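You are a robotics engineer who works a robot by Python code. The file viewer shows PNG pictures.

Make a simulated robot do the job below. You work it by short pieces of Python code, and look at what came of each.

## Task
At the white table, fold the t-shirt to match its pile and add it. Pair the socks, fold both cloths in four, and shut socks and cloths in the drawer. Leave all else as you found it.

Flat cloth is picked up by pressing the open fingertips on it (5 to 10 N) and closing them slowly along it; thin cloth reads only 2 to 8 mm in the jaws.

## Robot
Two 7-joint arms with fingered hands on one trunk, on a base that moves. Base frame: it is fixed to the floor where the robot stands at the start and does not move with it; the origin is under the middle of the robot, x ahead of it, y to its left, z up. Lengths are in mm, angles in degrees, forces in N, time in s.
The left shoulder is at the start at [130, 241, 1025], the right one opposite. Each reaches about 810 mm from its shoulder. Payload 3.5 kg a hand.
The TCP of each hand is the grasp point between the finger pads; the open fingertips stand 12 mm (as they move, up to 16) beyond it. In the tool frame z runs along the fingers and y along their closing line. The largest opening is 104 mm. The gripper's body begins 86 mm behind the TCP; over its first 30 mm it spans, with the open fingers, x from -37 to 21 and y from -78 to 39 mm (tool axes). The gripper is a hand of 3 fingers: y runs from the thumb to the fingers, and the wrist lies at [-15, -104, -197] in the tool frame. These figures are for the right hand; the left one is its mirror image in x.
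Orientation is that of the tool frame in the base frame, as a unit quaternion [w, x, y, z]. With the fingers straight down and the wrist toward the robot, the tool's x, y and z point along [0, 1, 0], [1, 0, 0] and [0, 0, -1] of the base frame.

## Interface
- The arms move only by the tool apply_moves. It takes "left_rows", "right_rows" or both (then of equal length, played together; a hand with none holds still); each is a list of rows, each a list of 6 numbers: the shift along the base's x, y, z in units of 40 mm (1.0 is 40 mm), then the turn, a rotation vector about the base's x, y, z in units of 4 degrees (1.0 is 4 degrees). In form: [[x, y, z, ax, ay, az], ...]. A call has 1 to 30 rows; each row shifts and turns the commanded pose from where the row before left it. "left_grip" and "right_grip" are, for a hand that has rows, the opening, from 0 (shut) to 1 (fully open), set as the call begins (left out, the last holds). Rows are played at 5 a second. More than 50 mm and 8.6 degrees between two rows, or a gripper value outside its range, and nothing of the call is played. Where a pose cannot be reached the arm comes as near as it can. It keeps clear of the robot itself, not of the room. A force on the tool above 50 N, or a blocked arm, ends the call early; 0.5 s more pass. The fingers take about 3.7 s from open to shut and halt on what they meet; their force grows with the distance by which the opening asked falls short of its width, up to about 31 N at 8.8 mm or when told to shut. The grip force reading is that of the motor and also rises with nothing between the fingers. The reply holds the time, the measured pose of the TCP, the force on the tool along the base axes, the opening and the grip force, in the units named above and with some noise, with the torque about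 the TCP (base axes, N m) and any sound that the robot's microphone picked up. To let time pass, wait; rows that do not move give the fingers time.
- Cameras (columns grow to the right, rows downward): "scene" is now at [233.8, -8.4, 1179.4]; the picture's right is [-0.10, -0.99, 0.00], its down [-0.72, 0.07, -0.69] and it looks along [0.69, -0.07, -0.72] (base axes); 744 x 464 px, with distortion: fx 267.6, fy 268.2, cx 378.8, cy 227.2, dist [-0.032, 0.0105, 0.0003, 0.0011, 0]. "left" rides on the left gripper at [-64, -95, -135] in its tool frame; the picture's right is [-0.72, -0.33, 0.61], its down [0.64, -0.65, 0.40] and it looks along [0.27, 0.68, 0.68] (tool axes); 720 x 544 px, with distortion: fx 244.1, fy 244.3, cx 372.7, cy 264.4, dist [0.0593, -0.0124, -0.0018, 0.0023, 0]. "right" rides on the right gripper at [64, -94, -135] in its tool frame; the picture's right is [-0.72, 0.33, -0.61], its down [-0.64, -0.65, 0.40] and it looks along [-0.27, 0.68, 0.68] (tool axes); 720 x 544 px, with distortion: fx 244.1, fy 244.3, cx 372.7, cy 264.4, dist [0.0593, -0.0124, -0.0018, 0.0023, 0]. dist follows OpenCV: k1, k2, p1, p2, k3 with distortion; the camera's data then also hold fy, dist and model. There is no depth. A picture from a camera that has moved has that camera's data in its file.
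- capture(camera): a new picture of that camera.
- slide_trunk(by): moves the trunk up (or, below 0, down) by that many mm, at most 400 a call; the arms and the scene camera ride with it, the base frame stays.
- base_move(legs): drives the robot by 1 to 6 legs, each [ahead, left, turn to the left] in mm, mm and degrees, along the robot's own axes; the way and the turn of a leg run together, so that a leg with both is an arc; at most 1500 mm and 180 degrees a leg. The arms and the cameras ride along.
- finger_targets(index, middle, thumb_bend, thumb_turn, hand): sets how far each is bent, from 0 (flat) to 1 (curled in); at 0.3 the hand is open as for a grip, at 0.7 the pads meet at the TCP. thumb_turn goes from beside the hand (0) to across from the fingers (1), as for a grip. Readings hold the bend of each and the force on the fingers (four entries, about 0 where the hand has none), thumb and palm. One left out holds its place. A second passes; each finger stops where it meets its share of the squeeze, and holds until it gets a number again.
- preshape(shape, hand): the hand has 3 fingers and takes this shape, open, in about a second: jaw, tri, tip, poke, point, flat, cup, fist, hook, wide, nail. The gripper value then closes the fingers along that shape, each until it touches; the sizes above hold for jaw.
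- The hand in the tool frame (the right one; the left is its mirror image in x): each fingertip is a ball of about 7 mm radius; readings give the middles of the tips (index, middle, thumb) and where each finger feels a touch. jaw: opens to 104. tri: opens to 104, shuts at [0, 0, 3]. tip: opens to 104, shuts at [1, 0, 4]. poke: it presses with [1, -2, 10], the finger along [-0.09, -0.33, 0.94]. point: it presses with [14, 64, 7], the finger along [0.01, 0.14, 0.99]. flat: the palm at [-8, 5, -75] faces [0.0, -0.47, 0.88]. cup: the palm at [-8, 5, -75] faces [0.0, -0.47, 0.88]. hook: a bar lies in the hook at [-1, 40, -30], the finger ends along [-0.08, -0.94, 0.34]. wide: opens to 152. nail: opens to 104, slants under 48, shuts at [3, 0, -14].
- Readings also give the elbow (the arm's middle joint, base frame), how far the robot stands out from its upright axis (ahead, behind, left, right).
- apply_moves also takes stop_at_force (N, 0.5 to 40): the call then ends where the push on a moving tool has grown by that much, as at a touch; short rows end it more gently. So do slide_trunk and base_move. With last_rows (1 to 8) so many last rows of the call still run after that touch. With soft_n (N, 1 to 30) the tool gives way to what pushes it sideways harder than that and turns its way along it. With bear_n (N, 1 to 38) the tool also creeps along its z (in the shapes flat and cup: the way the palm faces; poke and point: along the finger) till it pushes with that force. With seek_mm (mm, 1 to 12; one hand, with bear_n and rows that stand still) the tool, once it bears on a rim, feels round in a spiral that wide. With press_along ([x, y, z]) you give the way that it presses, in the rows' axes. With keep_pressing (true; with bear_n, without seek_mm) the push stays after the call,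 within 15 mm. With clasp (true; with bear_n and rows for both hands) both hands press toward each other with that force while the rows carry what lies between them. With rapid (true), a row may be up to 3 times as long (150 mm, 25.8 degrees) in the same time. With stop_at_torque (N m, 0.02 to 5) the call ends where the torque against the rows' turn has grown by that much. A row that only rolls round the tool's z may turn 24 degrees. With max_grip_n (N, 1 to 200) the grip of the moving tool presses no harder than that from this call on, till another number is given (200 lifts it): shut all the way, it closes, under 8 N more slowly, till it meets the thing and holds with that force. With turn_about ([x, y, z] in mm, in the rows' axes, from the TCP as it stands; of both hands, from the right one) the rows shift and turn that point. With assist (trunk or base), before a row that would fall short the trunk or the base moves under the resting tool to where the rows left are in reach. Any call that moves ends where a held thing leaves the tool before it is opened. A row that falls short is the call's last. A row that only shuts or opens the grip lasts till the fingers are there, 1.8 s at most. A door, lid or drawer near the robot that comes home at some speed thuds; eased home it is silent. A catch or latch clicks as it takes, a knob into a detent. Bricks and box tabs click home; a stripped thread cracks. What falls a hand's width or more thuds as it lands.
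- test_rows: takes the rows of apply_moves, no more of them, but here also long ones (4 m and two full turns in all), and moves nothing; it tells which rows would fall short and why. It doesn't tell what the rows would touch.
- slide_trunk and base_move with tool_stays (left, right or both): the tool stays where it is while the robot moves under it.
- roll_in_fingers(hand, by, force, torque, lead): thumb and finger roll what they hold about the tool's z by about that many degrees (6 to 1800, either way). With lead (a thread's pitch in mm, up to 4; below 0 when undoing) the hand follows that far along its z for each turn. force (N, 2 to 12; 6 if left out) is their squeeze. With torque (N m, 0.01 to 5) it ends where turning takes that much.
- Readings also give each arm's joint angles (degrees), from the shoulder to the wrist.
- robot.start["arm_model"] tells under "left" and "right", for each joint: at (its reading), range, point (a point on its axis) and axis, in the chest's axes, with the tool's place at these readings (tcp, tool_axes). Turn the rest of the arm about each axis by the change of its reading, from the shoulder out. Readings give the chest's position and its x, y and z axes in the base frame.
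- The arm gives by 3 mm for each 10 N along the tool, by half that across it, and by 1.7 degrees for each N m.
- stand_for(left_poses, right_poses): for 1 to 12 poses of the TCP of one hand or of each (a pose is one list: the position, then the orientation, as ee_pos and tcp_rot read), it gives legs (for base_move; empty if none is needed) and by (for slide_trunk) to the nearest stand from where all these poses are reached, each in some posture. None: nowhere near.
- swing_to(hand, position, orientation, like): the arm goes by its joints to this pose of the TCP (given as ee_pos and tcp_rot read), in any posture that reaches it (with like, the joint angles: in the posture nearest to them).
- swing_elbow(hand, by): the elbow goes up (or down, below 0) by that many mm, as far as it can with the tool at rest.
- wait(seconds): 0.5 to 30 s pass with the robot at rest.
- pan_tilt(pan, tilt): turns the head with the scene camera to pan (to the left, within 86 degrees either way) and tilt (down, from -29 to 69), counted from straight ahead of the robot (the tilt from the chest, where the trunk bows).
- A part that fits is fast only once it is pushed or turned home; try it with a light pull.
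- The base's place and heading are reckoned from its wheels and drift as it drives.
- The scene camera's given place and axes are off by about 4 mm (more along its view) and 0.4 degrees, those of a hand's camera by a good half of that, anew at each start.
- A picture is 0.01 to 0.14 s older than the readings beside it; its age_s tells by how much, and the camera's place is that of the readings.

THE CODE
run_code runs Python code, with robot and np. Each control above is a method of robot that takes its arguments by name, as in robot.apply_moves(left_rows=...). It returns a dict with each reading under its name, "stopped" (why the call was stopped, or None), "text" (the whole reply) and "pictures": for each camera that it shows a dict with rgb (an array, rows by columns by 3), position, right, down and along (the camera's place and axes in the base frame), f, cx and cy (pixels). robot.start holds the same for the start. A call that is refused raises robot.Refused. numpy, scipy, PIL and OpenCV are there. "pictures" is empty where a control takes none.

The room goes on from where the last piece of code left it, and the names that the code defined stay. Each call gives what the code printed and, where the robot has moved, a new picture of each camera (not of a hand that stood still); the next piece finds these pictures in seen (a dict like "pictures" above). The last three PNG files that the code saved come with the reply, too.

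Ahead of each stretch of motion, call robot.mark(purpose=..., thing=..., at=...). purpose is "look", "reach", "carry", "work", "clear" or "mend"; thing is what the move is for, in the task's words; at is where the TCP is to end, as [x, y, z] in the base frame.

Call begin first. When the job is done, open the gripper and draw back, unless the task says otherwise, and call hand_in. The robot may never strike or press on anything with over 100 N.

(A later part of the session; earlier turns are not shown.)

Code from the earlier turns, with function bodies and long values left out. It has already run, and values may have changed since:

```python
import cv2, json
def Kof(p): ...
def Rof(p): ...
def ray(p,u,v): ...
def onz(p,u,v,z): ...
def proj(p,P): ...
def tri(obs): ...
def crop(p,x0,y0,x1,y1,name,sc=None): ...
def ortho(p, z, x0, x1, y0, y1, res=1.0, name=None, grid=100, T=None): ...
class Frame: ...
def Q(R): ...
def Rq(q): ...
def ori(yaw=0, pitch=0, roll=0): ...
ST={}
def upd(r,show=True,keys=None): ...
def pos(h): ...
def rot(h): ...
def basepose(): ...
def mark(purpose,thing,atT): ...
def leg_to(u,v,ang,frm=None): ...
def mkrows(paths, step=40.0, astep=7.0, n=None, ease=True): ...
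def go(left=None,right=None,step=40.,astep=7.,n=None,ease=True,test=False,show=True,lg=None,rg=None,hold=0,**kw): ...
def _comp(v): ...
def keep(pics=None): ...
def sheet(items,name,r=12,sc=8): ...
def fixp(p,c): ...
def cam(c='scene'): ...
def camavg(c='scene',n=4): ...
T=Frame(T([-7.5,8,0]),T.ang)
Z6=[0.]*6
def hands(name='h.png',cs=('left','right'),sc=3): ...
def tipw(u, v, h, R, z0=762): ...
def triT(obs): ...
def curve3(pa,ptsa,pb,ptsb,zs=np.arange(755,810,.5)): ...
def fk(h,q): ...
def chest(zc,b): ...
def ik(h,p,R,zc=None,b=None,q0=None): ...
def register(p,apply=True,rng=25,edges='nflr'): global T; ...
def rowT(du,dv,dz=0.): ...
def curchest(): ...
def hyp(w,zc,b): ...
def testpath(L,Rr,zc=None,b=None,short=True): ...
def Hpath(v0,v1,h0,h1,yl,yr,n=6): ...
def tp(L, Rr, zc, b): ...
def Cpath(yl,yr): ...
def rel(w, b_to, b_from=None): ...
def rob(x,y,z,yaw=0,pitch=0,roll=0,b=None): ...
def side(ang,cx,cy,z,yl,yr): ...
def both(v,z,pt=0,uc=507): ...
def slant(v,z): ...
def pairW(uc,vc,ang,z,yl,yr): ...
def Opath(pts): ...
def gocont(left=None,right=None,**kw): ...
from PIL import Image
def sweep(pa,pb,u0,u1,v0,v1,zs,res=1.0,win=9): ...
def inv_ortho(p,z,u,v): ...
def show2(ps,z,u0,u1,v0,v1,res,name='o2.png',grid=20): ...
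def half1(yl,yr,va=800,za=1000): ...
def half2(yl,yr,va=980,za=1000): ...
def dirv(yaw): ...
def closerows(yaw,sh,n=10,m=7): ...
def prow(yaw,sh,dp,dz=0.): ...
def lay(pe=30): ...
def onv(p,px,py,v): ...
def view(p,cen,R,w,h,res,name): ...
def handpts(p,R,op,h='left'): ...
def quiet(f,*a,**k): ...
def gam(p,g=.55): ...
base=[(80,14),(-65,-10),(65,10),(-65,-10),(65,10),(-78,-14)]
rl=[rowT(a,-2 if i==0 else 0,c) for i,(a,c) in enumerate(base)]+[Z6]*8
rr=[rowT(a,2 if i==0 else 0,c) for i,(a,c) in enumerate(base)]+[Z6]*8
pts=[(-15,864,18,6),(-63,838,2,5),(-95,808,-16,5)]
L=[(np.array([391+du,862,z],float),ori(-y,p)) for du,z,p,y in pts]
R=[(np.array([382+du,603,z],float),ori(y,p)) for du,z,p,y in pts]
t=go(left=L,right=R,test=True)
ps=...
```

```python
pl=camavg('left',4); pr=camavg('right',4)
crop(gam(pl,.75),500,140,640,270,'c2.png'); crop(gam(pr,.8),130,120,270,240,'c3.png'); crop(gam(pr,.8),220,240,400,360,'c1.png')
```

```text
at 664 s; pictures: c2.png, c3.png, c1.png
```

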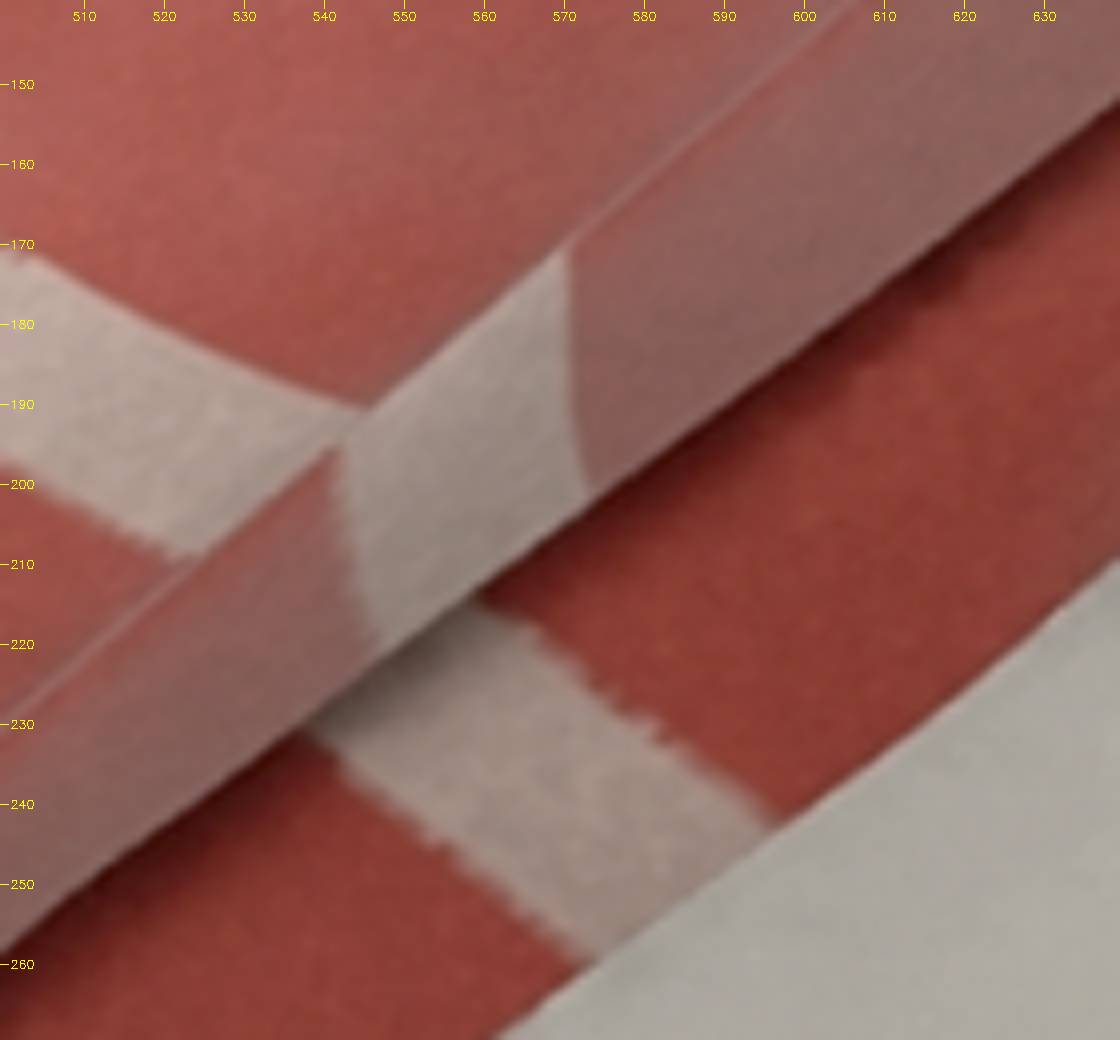

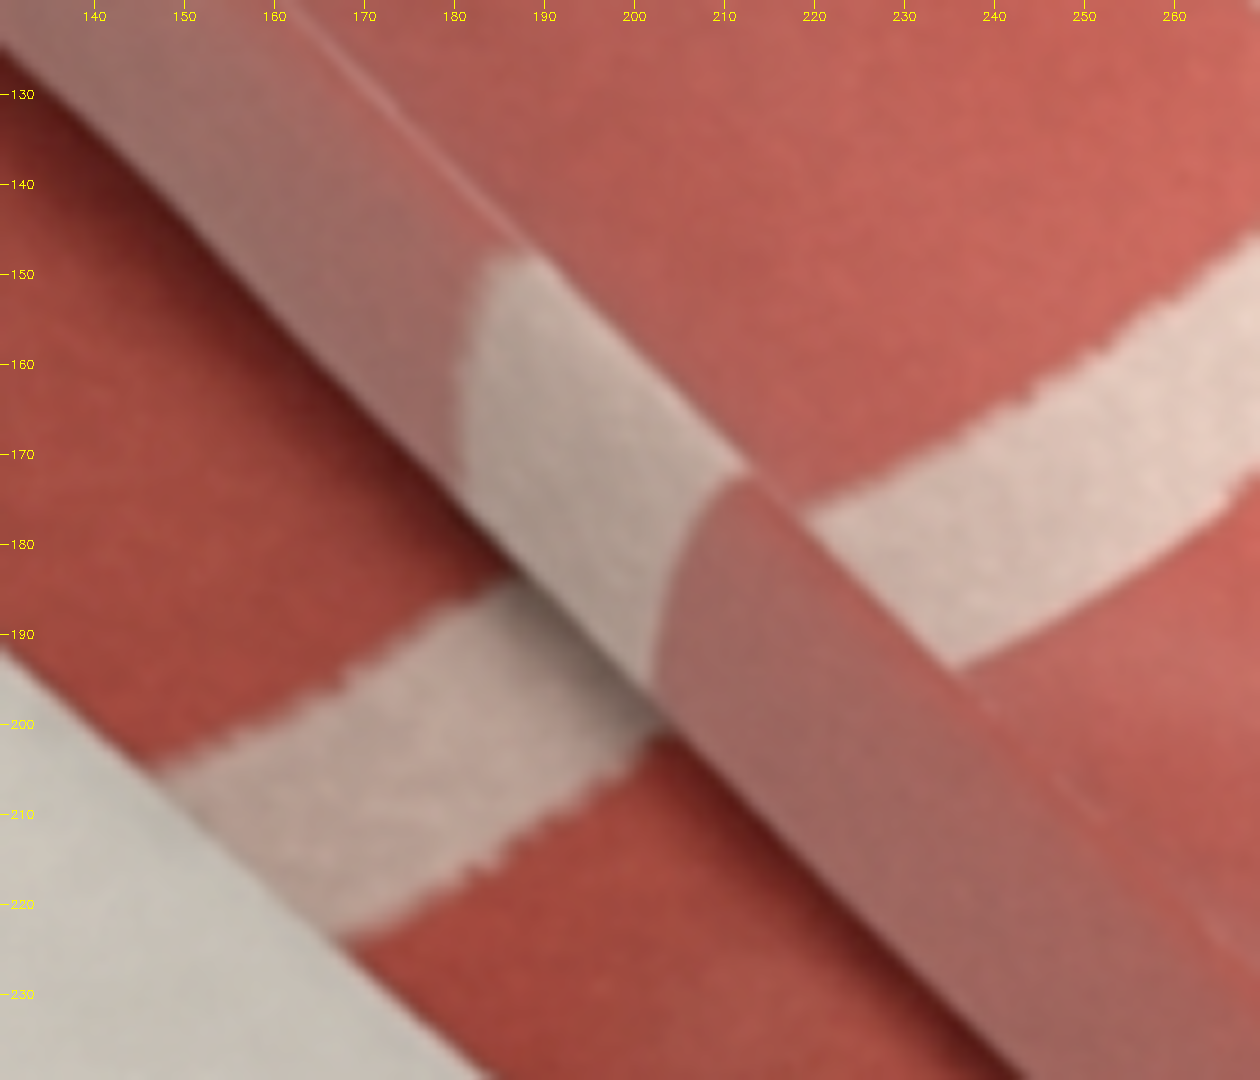

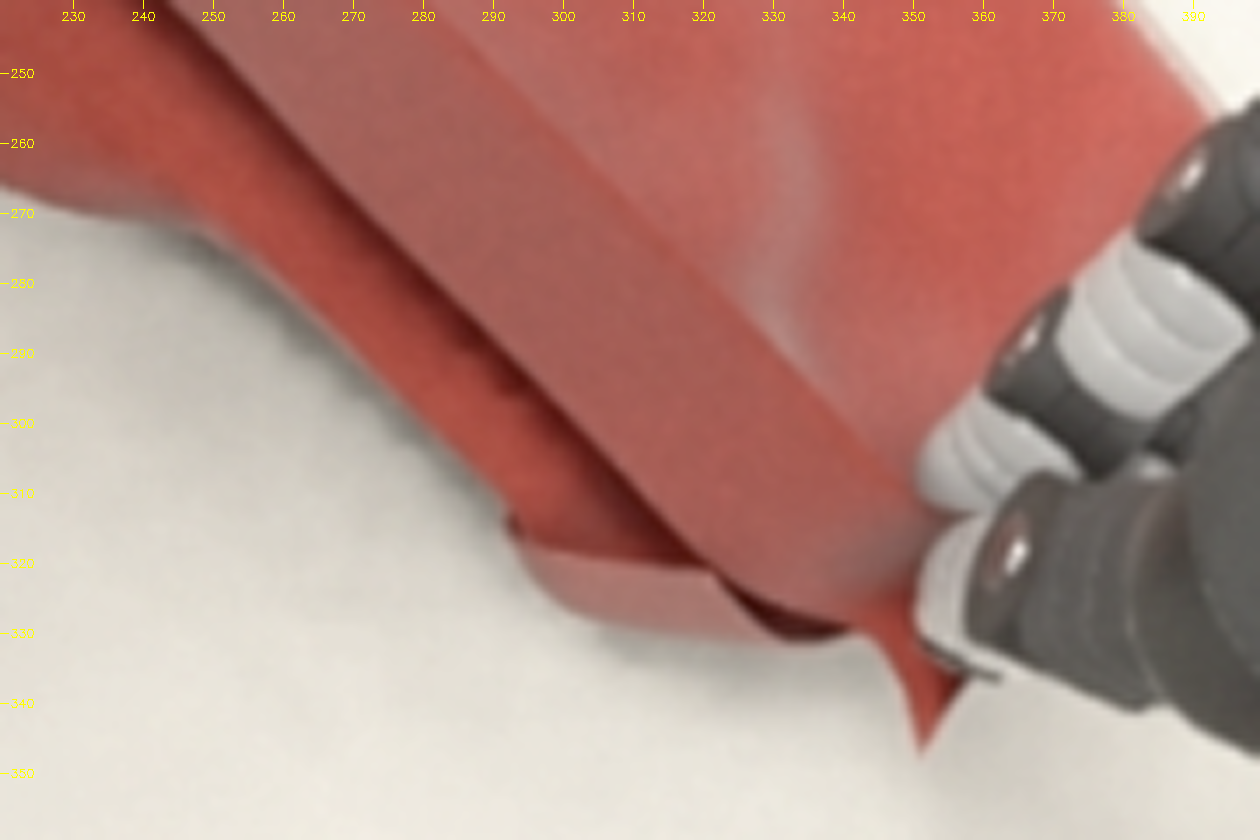

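```python
print('apex',triT([(pl,570,170),(pr,212,172)]),triT([(pl,542,195),(pr,187,147.5)]))
print('lip edge',triT([(pl,573.5,202),(pr,202,196)]),triT([(pl,547,221),(pr,181.5,175.5)]))
print('hem',triT([(pl,597,243),(pr,167,224)]))
print('fold',triT([(pl,466,146),(pr,304,145)]))
print('B',T.inv(onz(pl,423,372,762)).round(1))
for z in (770,780,790): print(z,T.inv(onz(pr,321,321,z)).round(),T.inv(onz(pr,351,347,z)).round(),T.inv(onz(pr,294,316,z)).round(),T.inv(onz(pl,402,349,z)).round())
```

```text
apex (array([282.5, 729.5, 808.9]), [0.4, 0.4]) (array([282.7, 746.2, 808.5]), [0.6, 0.6])
lip edge (array([274.6, 731.1, 783.2]), [1.1, 1.1]) (array([276. , 747.4, 782.3]), [0.8, 0.8])
hem (array([251. , 735.7, 760.8]), [1.3, 1.3])
fold (array([370.9, 728.7, 769.8]), [3.5, 3.5])
B [254.5 881.6 762. ]
770 [270. 613. 770.] [271. 579. 770.] [259. 632. 770.] [276. 882. 770.]
780 [268. 616. 780.] [269. 583. 780.] [258. 634. 780.] [274. 878. 780.]
790 [266. 618. 790.] [266. 588. 790.] [256. 635. 790.] [272. 874. 790.]
at 664 s; pictures: none, as the robot has not moved
```

```python
pts=[(-108,798,-24),(-116,789,-28),(-113,781,-28),(-108,777,-26)]
L=[(np.array([390+du,862,z],float),ori(-5,p)) for du,z,p in pts]
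R=[(np.array([381+du,603,z],float),ori(5,p)) for du,z,p in pts]
t=go(left=L,right=R,test=True)
if 'every row is in reach' in t['text']:
    mark('work','red cloth',R[-1][0])
    go(left=L,right=R,step=7,astep=4,hold=1)
    ps=camavg('scene',3); show2([gam(ps,.75)],764,200,450,560,940,.4,'o.png',grid=50)
```

```text
TEST 3 every row is in reach
left fingertips at the last pose, as now bent (base frame): [[650.0, 405.0, 773.0], [646.0, 421.0, 773.0], [638.0, 410.0, 777.0]]
right fingertips at the last pose, as now bent (base frame): [[717.0, 165.0, 772.0], [723.0, 151.0, 772.0], [711.0, 155.0, 778.0]]
t 665.9 stopped: None
  left T [282.3 862.2 776.6] F [-0.6, -2.4, 0.6] gap 0.0 gf 13.9 elb [  31. 1002. 1041.] q [51.7, 18.8, -52.0, 62.2, 39.8, -76.2, 26.9]
  right T [273.3 603.2 777. ] F [0.0, 2.3, 1.3] gap 0.0 gf 13.9 elb [  59.  414. 1070.] q [61.7, 11.1, -74.2, 57.4, 50.0, -70.3, 41.7]
  > left joints allow a turn about the tool's z of: [50.0, -60.0]
  > right joints allow a turn about the tool's z of: [50.0, -50.0]
at 666 s; pictures: scene, right, left, o.png
```

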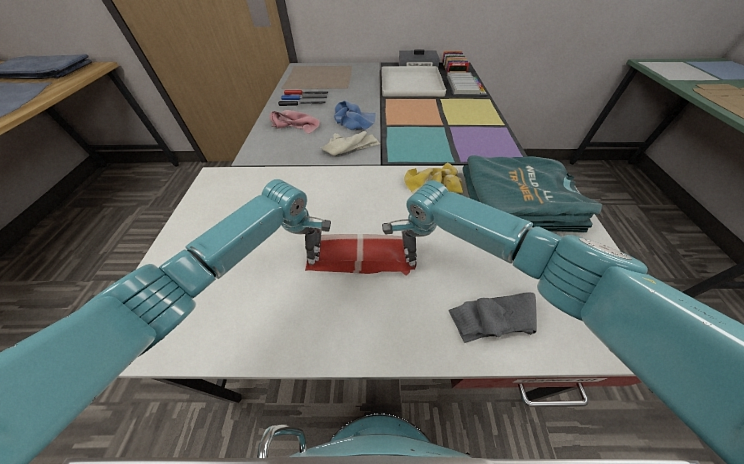

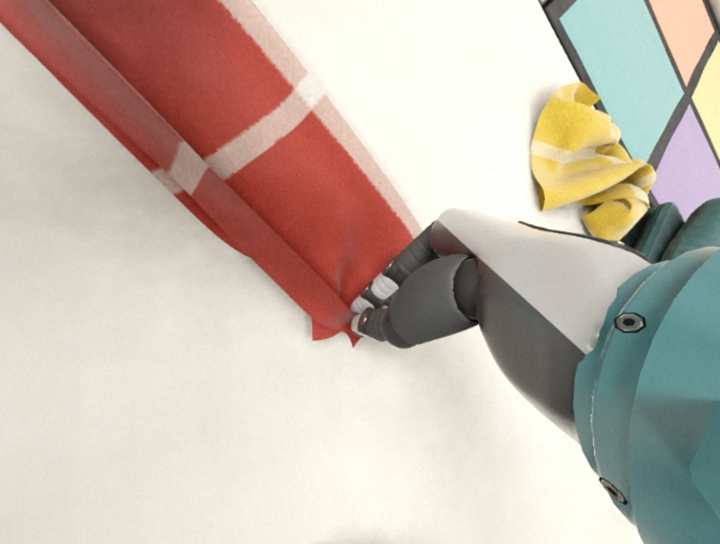

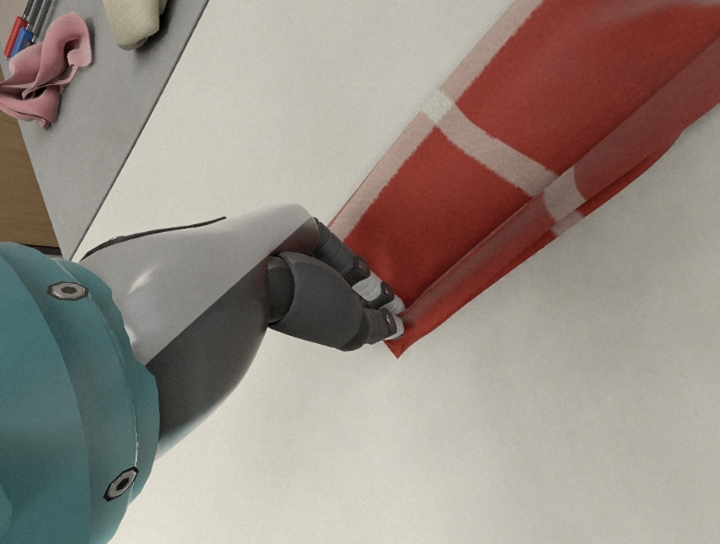

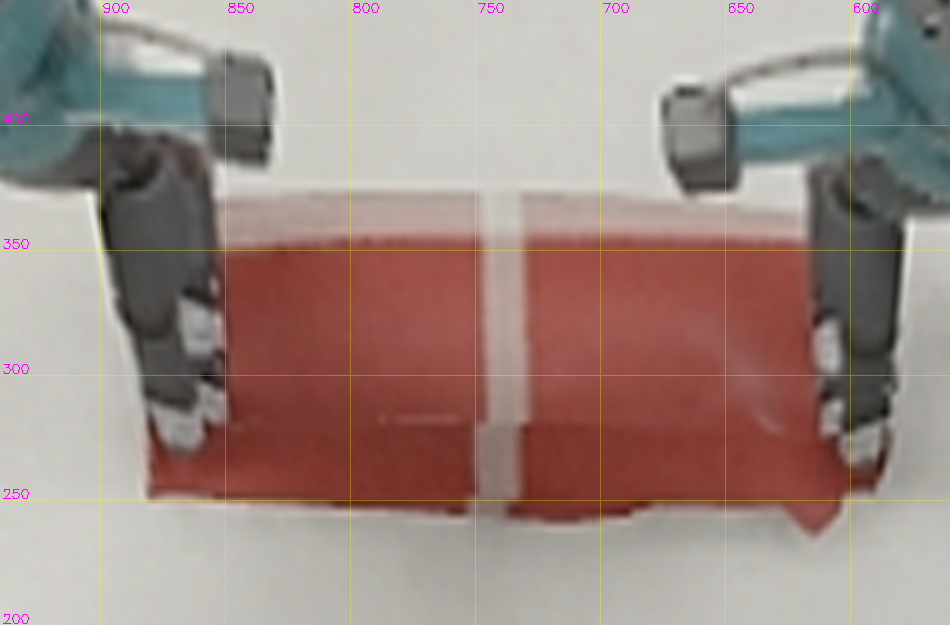

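```python
pL,pR=pos('left'),pos('right'); RL,RR=rot('left'),rot('right')
mark('clear','red cloth',pR+[-30,-20,90])
r=gocont(left=[(pL+[0,0,6],RL)],right=[(pR+[0,0,6],RR)],n=3,hold=1,lg=.2,rg=.2,show=False)
L=[(pL+[0,2,35],ori(-8,-20)),(pL+[-10,35,100],ori(-35,0))]
R=[(pR+[0,-2,35],ori(8,-20)),(pR+[-10,-35,100],ori(35,0))]
r=gocont(left=L,right=R,step=22,astep=8)
ps=camavg('scene',4); pl=camavg('left',3); pr=camavg('right',3); show2([gam(ps,.75)],764,180,420,560,920,.35,'o.png',grid=50)
```

```text
t 669.0 stopped: None
  left T [271.9 897.3 876.9] F [0.0, -0.4, -0.5] gap 21.2 gf 0.1 elb [ -38. 1126. 1063.] q [42.9, 45.2, -46.4, 99.4, 53.3, -58.2, 4.4]
  right T [263.  567.9 877.7] F [0.2, -0.7, -0.5] gap 22.0 gf 0.0 elb [  15.  275. 1098.] q [61.7, 39.6, -74.3, 100.9, 46.1, -54.2, 28.7]
  > left joints allow a turn about the tool's z of: [110.0, -100.0]
  > right joints allow a turn about the tool's z of: [170.0, -110.0]
at 669 s; pictures: scene, right, left, o.png
```

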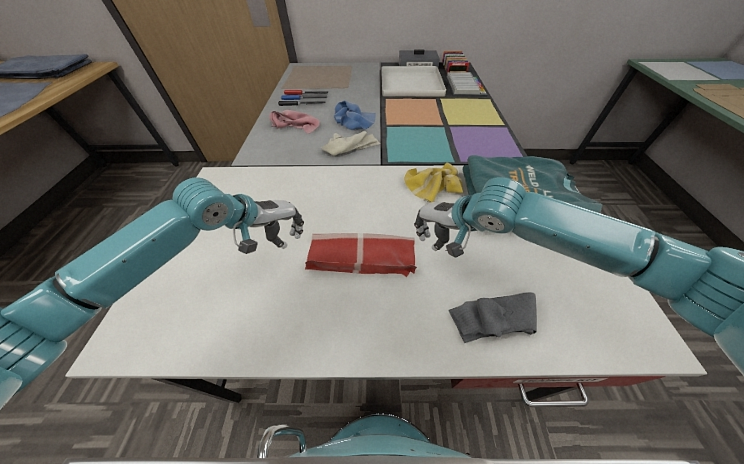

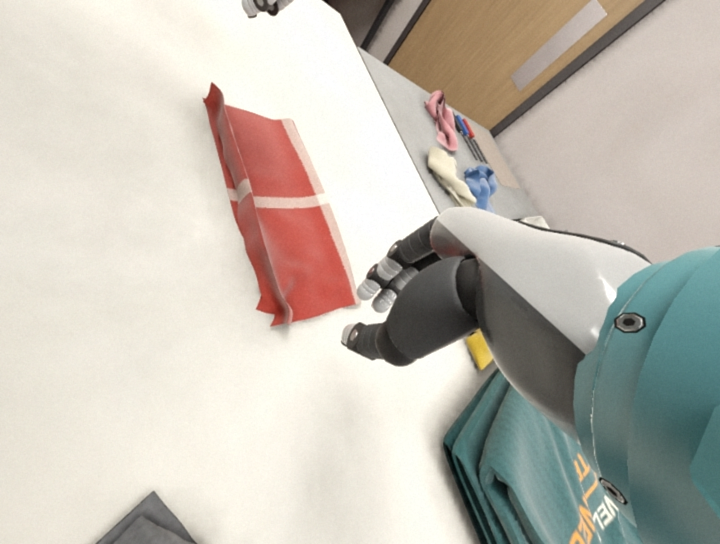

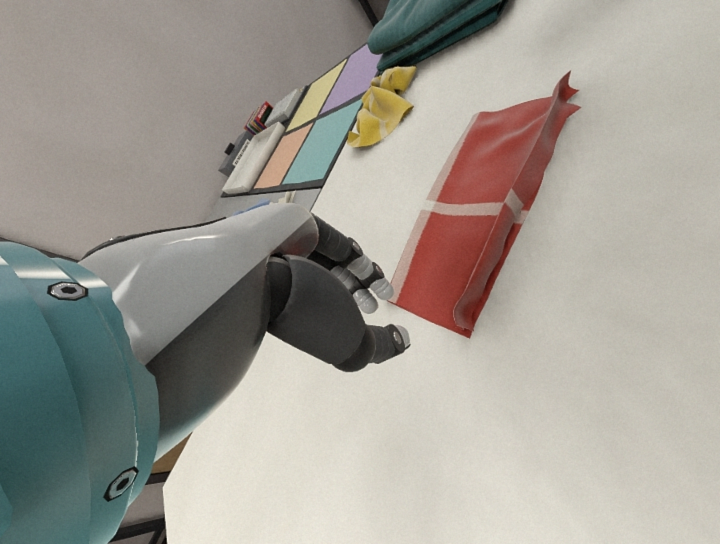

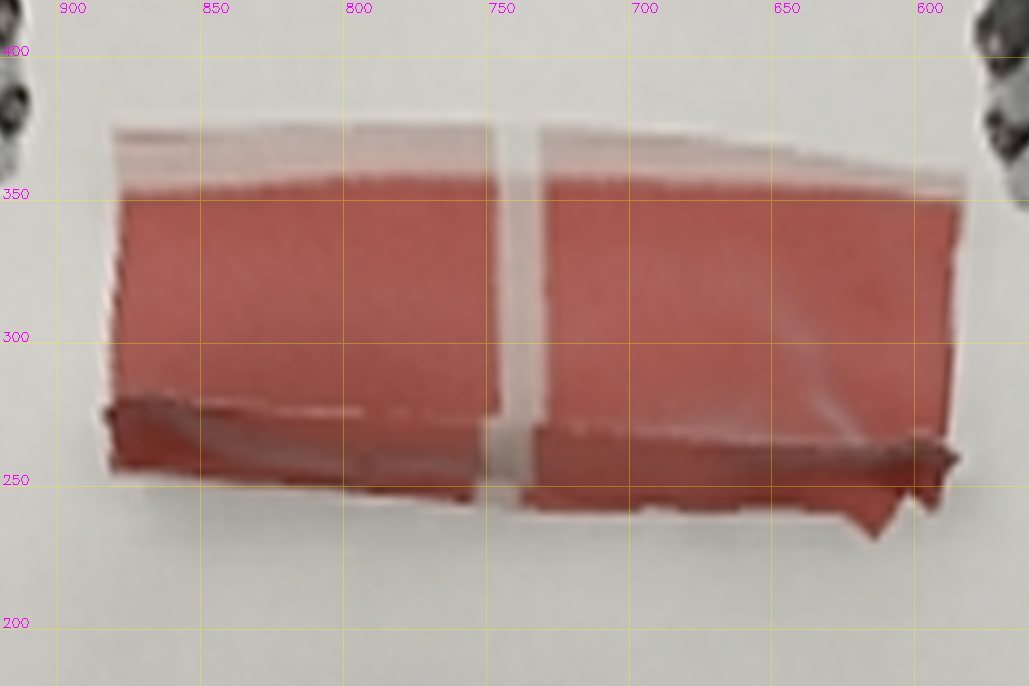

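```python
crop(gam(pl,.75),380,180,550,350,'c2.png'); crop(gam(pr,.8),190,160,370,340,'c3.png')
print('apex',triT([(pl,512,190),(pr,249,180)]))
b=basepose()
for y0,y1,p1 in [(-90,-90,-20),(-90,-90,0),(-80,-80,-15),(-70,-70,-20),(-70,-70,0),(-60,-60,-20),(-90,-90,15)]:
    Lp=[(np.array(p,float),ori(y,pt)) for p,y,pt in [((315,852,800),y0,0),((315,852,773),y0,0),((315,815,835),y0,8),((312,745,870),(y0+y1)/2,5),((308,670,840),y1,p1/2),((305,620,785),y1,p1)]]
    t=quiet(go,left=Lp,right=[(np.array([200,480,950.]),ori(35,10))]*6,test=True); print(y0,y1,p1,t['text'].split('\n')[0][:220])
```

```text
apex (array([255.6, 739.2, 796.2]), [3.0, 3.0])
-90 -90 -20 left hand would fall short: row 18, 19, 20 (row 18: the arm is stretched; short by 11.0 mm and 2.0 degrees; the last pose is in reach with the trunk moved by -200.0 mm; with assist the robot looks for a place from which 
-90 -90 0 left hand would fall short: row 19, 20 (row 19: the arm is stretched; short by 29.0 mm and 0.0 degrees; the last pose is in reach with the trunk moved by -150.0 mm; with assist the robot looks for a place from which the 
-80 -80 -15 left hand would fall short: row 17, 18 (row 17: the arm is stretched; short by 22.0 mm and 2.0 degrees; the last pose is in reach with the trunk moved by -150.0 mm; with assist the robot looks for a place from which the 
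-70 -70 -20 left hand would fall short: row 16, 17 (row 16: the arm is stretched; short by 20.0 mm and 3.0 degrees; the last pose is in reach with the trunk moved by -150.0 mm; with assist the robot looks for a place from which the 
-70 -70 0 every row is in reach
-60 -60 -20 left hand would fall short: row 14, 15 (row 14: the arm is stretched; short by 11.0 mm and 1.0 degrees; the last pose is in reach with the trunk moved by -150.0 mm; with assist the robot looks for a place from which the 
-90 -90 15 left hand would fall short: row 19, 20 (row 19: the arm is stretched; short by 27.0 mm and 3.0 degrees; the last pose is in reach with the trunk moved by -100.0 mm; with assist the robot looks for a place from which the
at 669 s; pictures: scene, c2.png, c3.png
```

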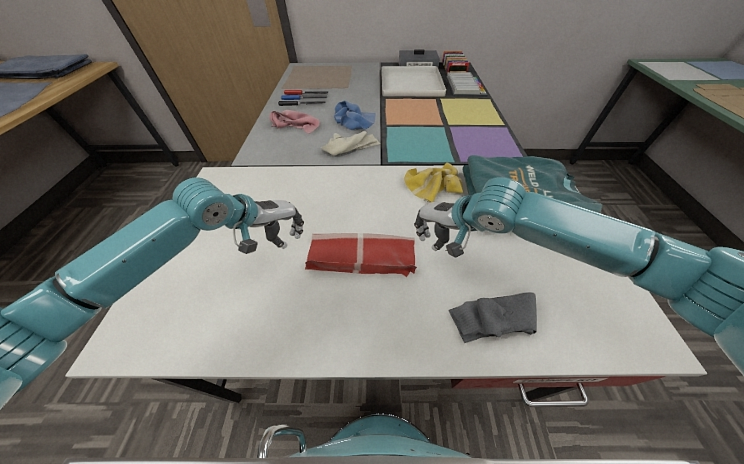

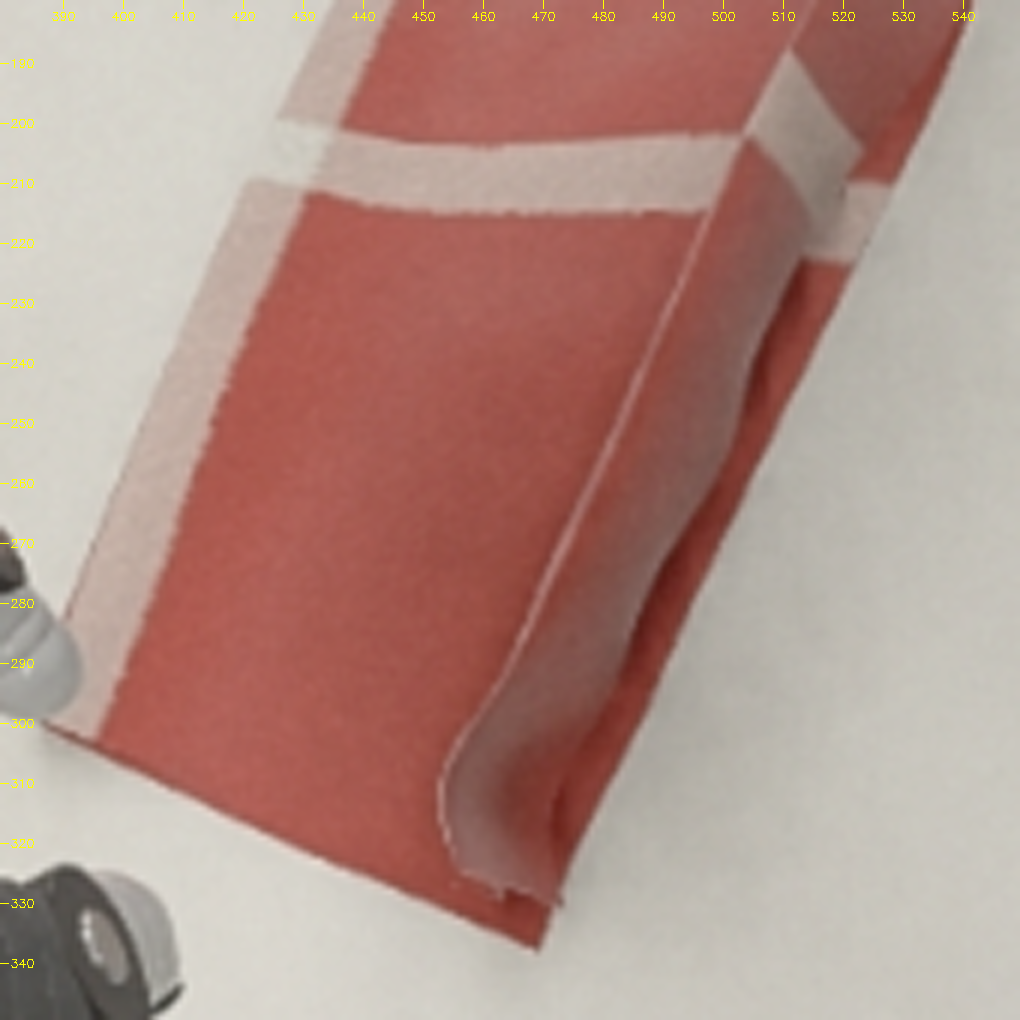

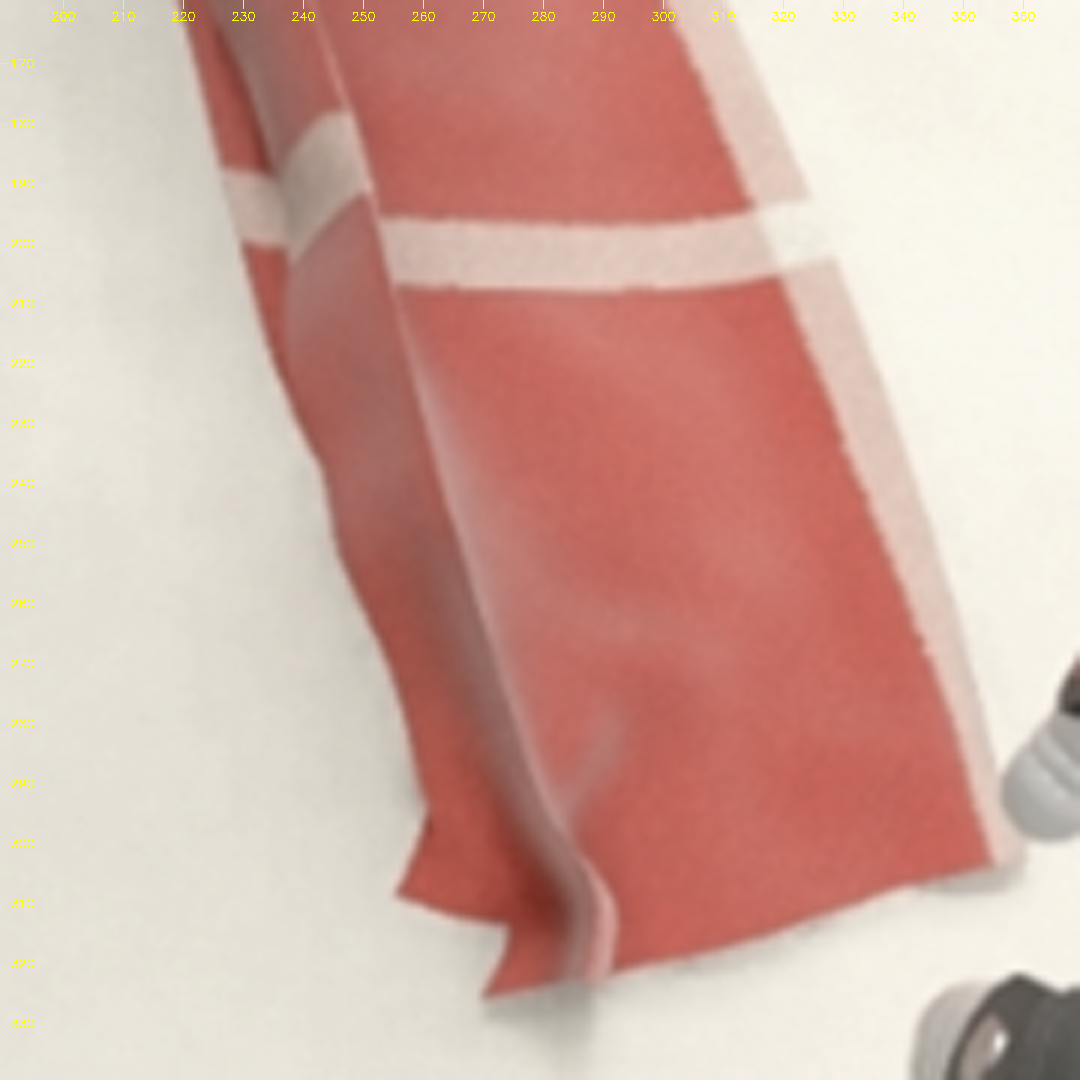

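```python
print('apex',triT([(pl,511.5,188),(pr,252,191)]),triT([(pl,504,202),(pr,247,178)]))
OL=ori(-40,18); OR=ori(40,18)
pts=[(-22,825),(-15,800),(6,786),(16,776)]
L=[(np.array([260+du,812,z],float),OL) for du,z in pts]
R=[(np.array([251+du,668,z],float),OR) for du,z in pts]
t=go(left=L,right=R,test=True)
if 'every row is in reach' in t['text']:
    mark('work','red cloth',R[-1][0])
    go(left=L[:2],right=R[:2],step=24,lg=.04,rg=.04,show=False)
    go(left=L[2:],right=R[2:],step=10,show=False)
    r=upd(robot.apply_moves(left_rows=[Z6]*3,right_rows=[Z6]*3,bear_n=5))
    hands()
```

```text
apex (array([259.1, 731.7, 788.9]), [2.1, 2.1]) (array([260.1, 748. , 788.8]), [1.3, 1.3])
TEST 6 every row is in reach
left fingertips at the last pose, as now bent (base frame): [[673.0, 349.0, 777.0], [680.0, 364.0, 777.0], [643.0, 368.0, 767.0]]
right fingertips at the last pose, as now bent (base frame): [[697.0, 240.0, 777.0], [712.0, 232.0, 778.0], [684.0, 208.0, 767.0]]
t 673.8 stopped: None
  left T [277.2 810.6 775.9] F [-1.3, -0.7, 4.5] gap 2.5 gf 0.2 elb [ -53. 1081. 1011.] q [34.2, 35.1, -55.4, 84.7, 45.4, -22.7, -1.4]
  right T [268.  667.8 776.2] F [-0.7, -0.9, 3.2] gap 5.0 gf 0.1 elb [ -10.  343. 1017.] q [45.2, 25.1, -74.9, 82.7, 12.7, -25.6, 40.2]
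  > left_mean force: [-1.52, -0.38, 3.2]
  > right_mean force: [-0.8, -1.48, 3.18]
  > left joints allow a turn about the tool's z of: [0.0, -60.0]
  > right joints allow a turn about the tool's z of: [80.0, -100.0]
at 674 s; pictures: scene, right, left, h.png
```

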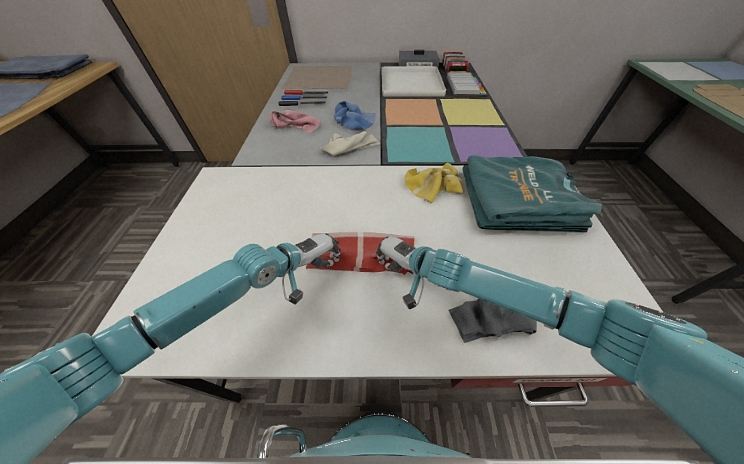

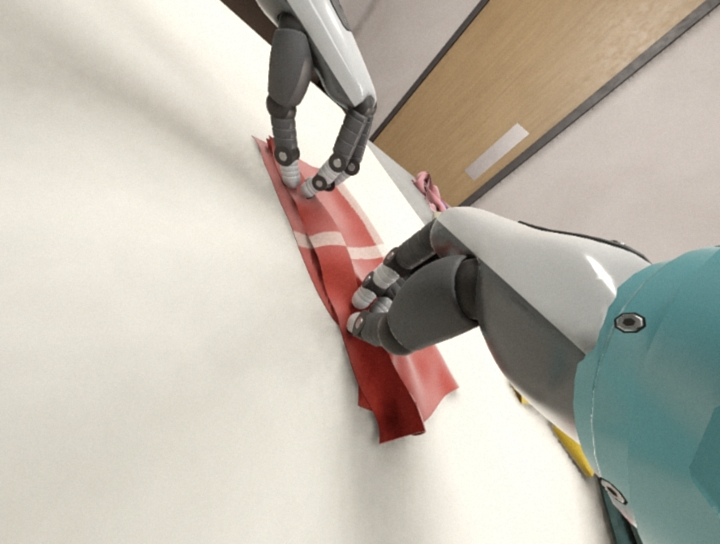

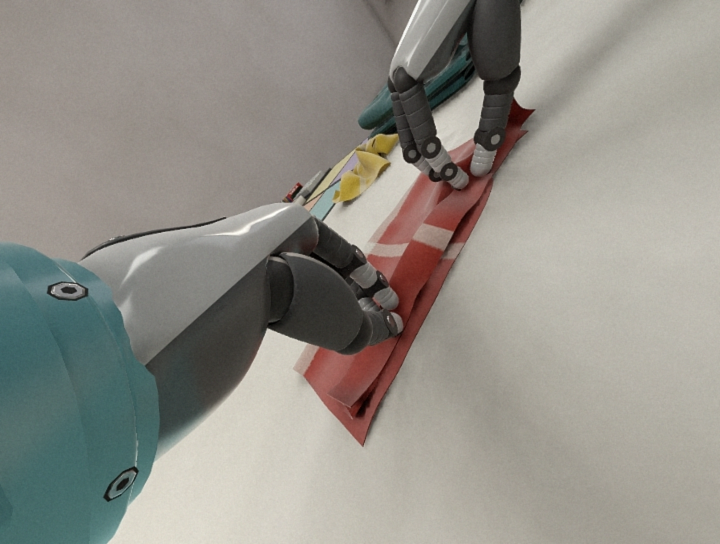

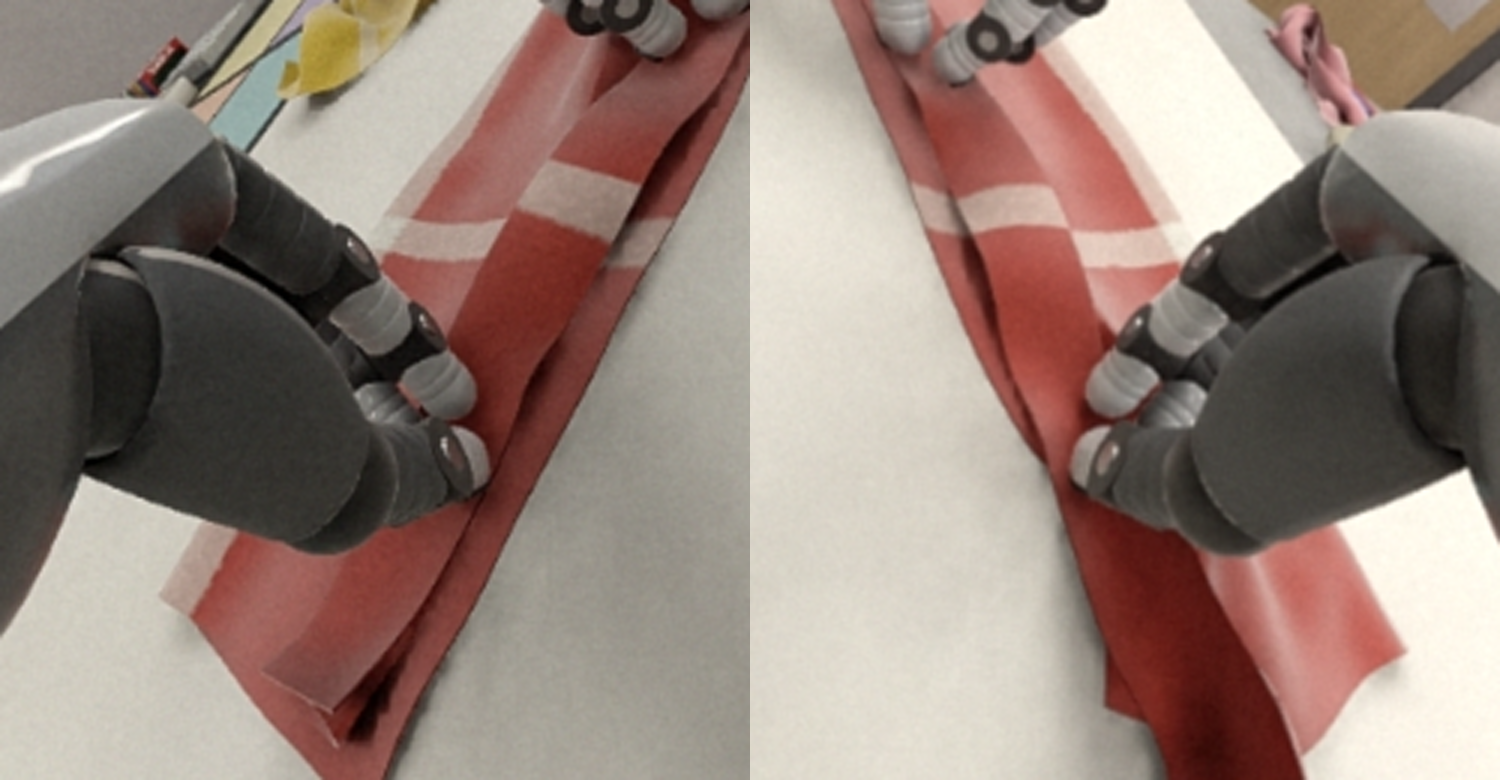

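```python
pL,pR=pos('left'),pos('right')
mark('clear','red cloth',[250,560,1010])
go(left=[(pL+[0,0,40],OL),(np.array([300,950,1000.]),ori(-65,12))],right=[(pR+[0,0,40],OR),(np.array([250,540,1020.]),ori(35,25))],step=38,lg=.26,rg=.3)
ps=camavg('scene',4); show2([gam(ps,.75)],764,180,420,560,920,.35,'o.png',grid=50)
for bv,zc in [(686,1080),(620,1120),(600,1120),(580,1140),(600,1080)]:
  for p1 in (-25,):
    Lp=[(np.array(p,float),ori(-90,pt)) for p,pt in [((315,852,800),0),((315,852,773),0),((315,815,835),8),((312,745,870),5),((308,670,840),p1/2),((305,620,785),p1)]]
    print(bv,zc,quiet(tp,Lp,[],zc,[-250,bv,-.6]))
```

```text
t 676.1 stopped: None
  left T [300.1 950.  997.3] F [-0.2, -1.3, -1.7] gap 28.1 gf 0.1 elb [ -17. 1154. 1135.] q [61.0, 52.9, -47.7, 81.7, 104.2, -65.2, -50.9]
  right T [ 250.1  540.6 1017.7] F [-0.8, -1.5, -0.6] gap 30.2 gf 0.1 elb [ -50.  198. 1139.] q [59.0, 59.9, -63.8, 125.2, 36.8, -40.3, 40.0]
  > left joints allow a turn about the tool's z of: [80.0, -210.0]
  > right joints allow a turn about the tool's z of: [80.0, -20.0]
686 1080 []
620 1120 []
600 1120 []
580 1140 []
600 1080 []
at 676 s; pictures: scene, right, left, o.png
```

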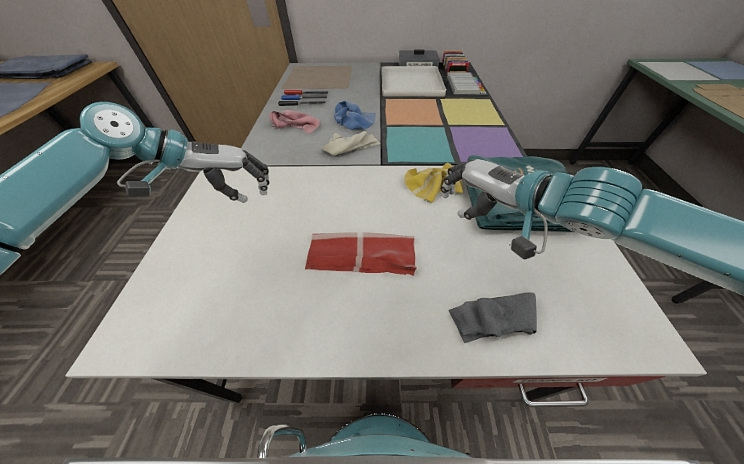

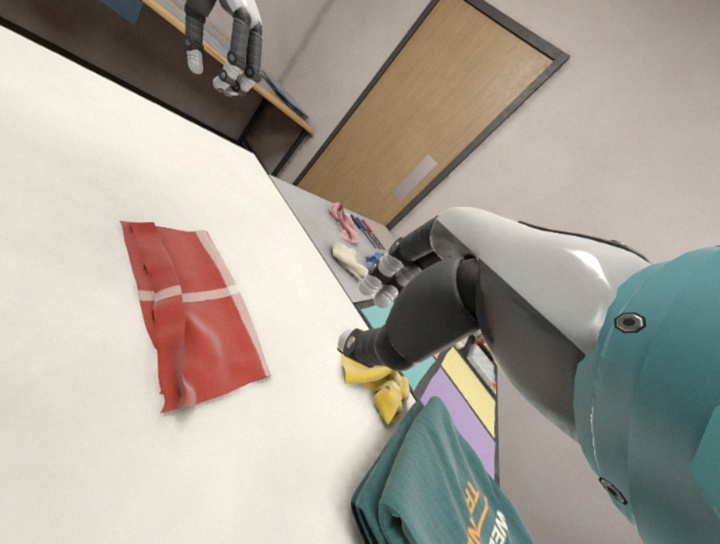

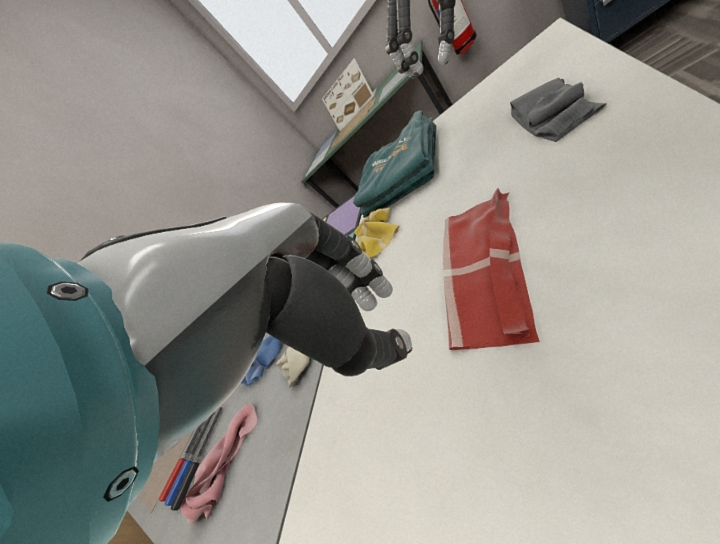

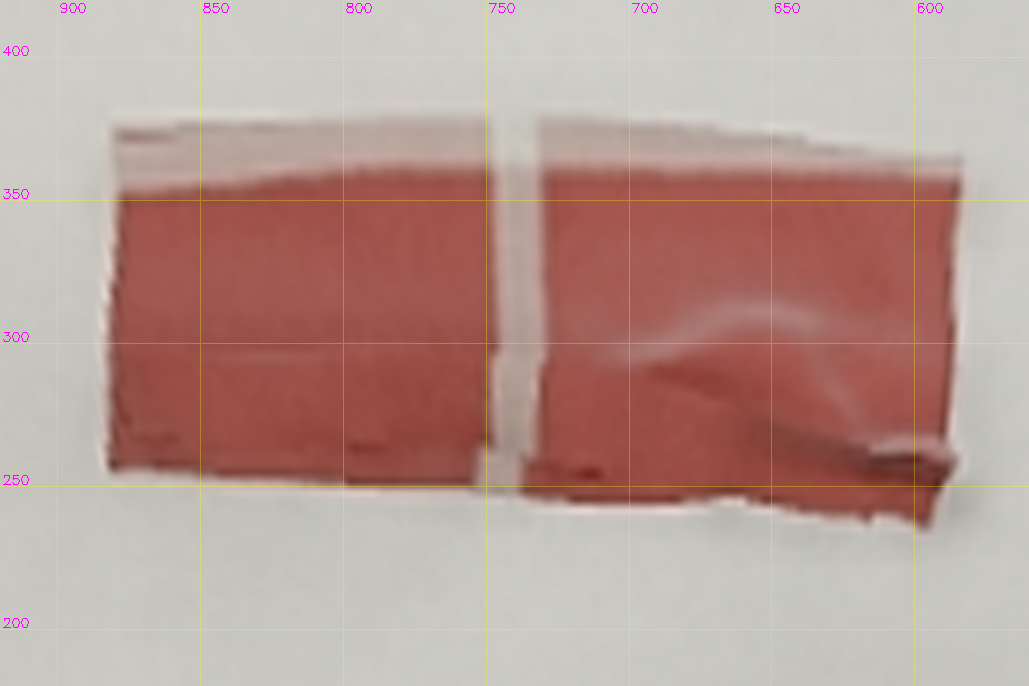

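```python
mark('reach','red cloth',[318,853,800])
r=upd(robot.slide_trunk(by=-150)); print(ST['chest position'],ST['chest axes'])
O=ori(-91,0)
W=[(np.array([318,875,830.]),ori(-85,4)),(np.array([320,854,802.]),O)]
t=go(left=W,test=True)
if 'every row is in reach' in t['text']:
    go(left=W,step=24)
    pl=camavg('left',4); pr=camavg('right',3); show2([gam(pl,.75)],764,230,400,780,910,.2,'o.png',grid=10)
    print(ST['left_fingertips'])
```

```text
t 678.6 stopped: None
  left T [300.1 950.8 847.6] F [-1.1, -1.2, -1.3] gap 28.1 gf 0.1 elb [  -5. 1156.  937.] q [49.9, 51.6, -22.9, 95.8, 93.5, -73.9, -43.4]
  right T [249.6 539.7 868.2] F [-1.1, -1.5, -0.4] gap 30.2 gf 0.1 elb [-41. 200. 939.] q [43.6, 57.8, -39.5, 136.1, 36.8, -50.6, 32.7]
[276.6, 111.4, 1085.8] [[0.9274, 0.2841, -0.2434], [-0.2929, 0.9561, 0.0], [0.2328, 0.0713, 0.9699]]
TEST 5 every row is in reach
left fingertips at the last pose, as now bent (base frame): [[688.0, 394.0, 797.0], [704.0, 399.0, 797.0], [682.0, 436.0, 798.0]]
t 680.1 stopped: None
  left T [320.  854.  801.2] F [-0.8, -1.8, -0.8] gap 28.1 gf 0.1 elb [  86. 1066.  937.] q [67.1, 31.1, -41.1, 78.3, 84.7, -87.8, -58.9]
  right T [249.8 540.  867.8] F [-1.0, -1.1, -0.3] gap 30.2 gf 0.0 elb [-40. 201. 938.] q [43.7, 57.8, -39.6, 136.1, 36.8, -50.6, 32.7]
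  > left joints allow a turn about the tool's z of: [110.0, -130.0]
[[-6.4, 19.9, 4.0], [11.0, 20.3, 4.1], [0.5, -21.4, 3.0]]
at 680 s; pictures: scene, right, left, o.png
```

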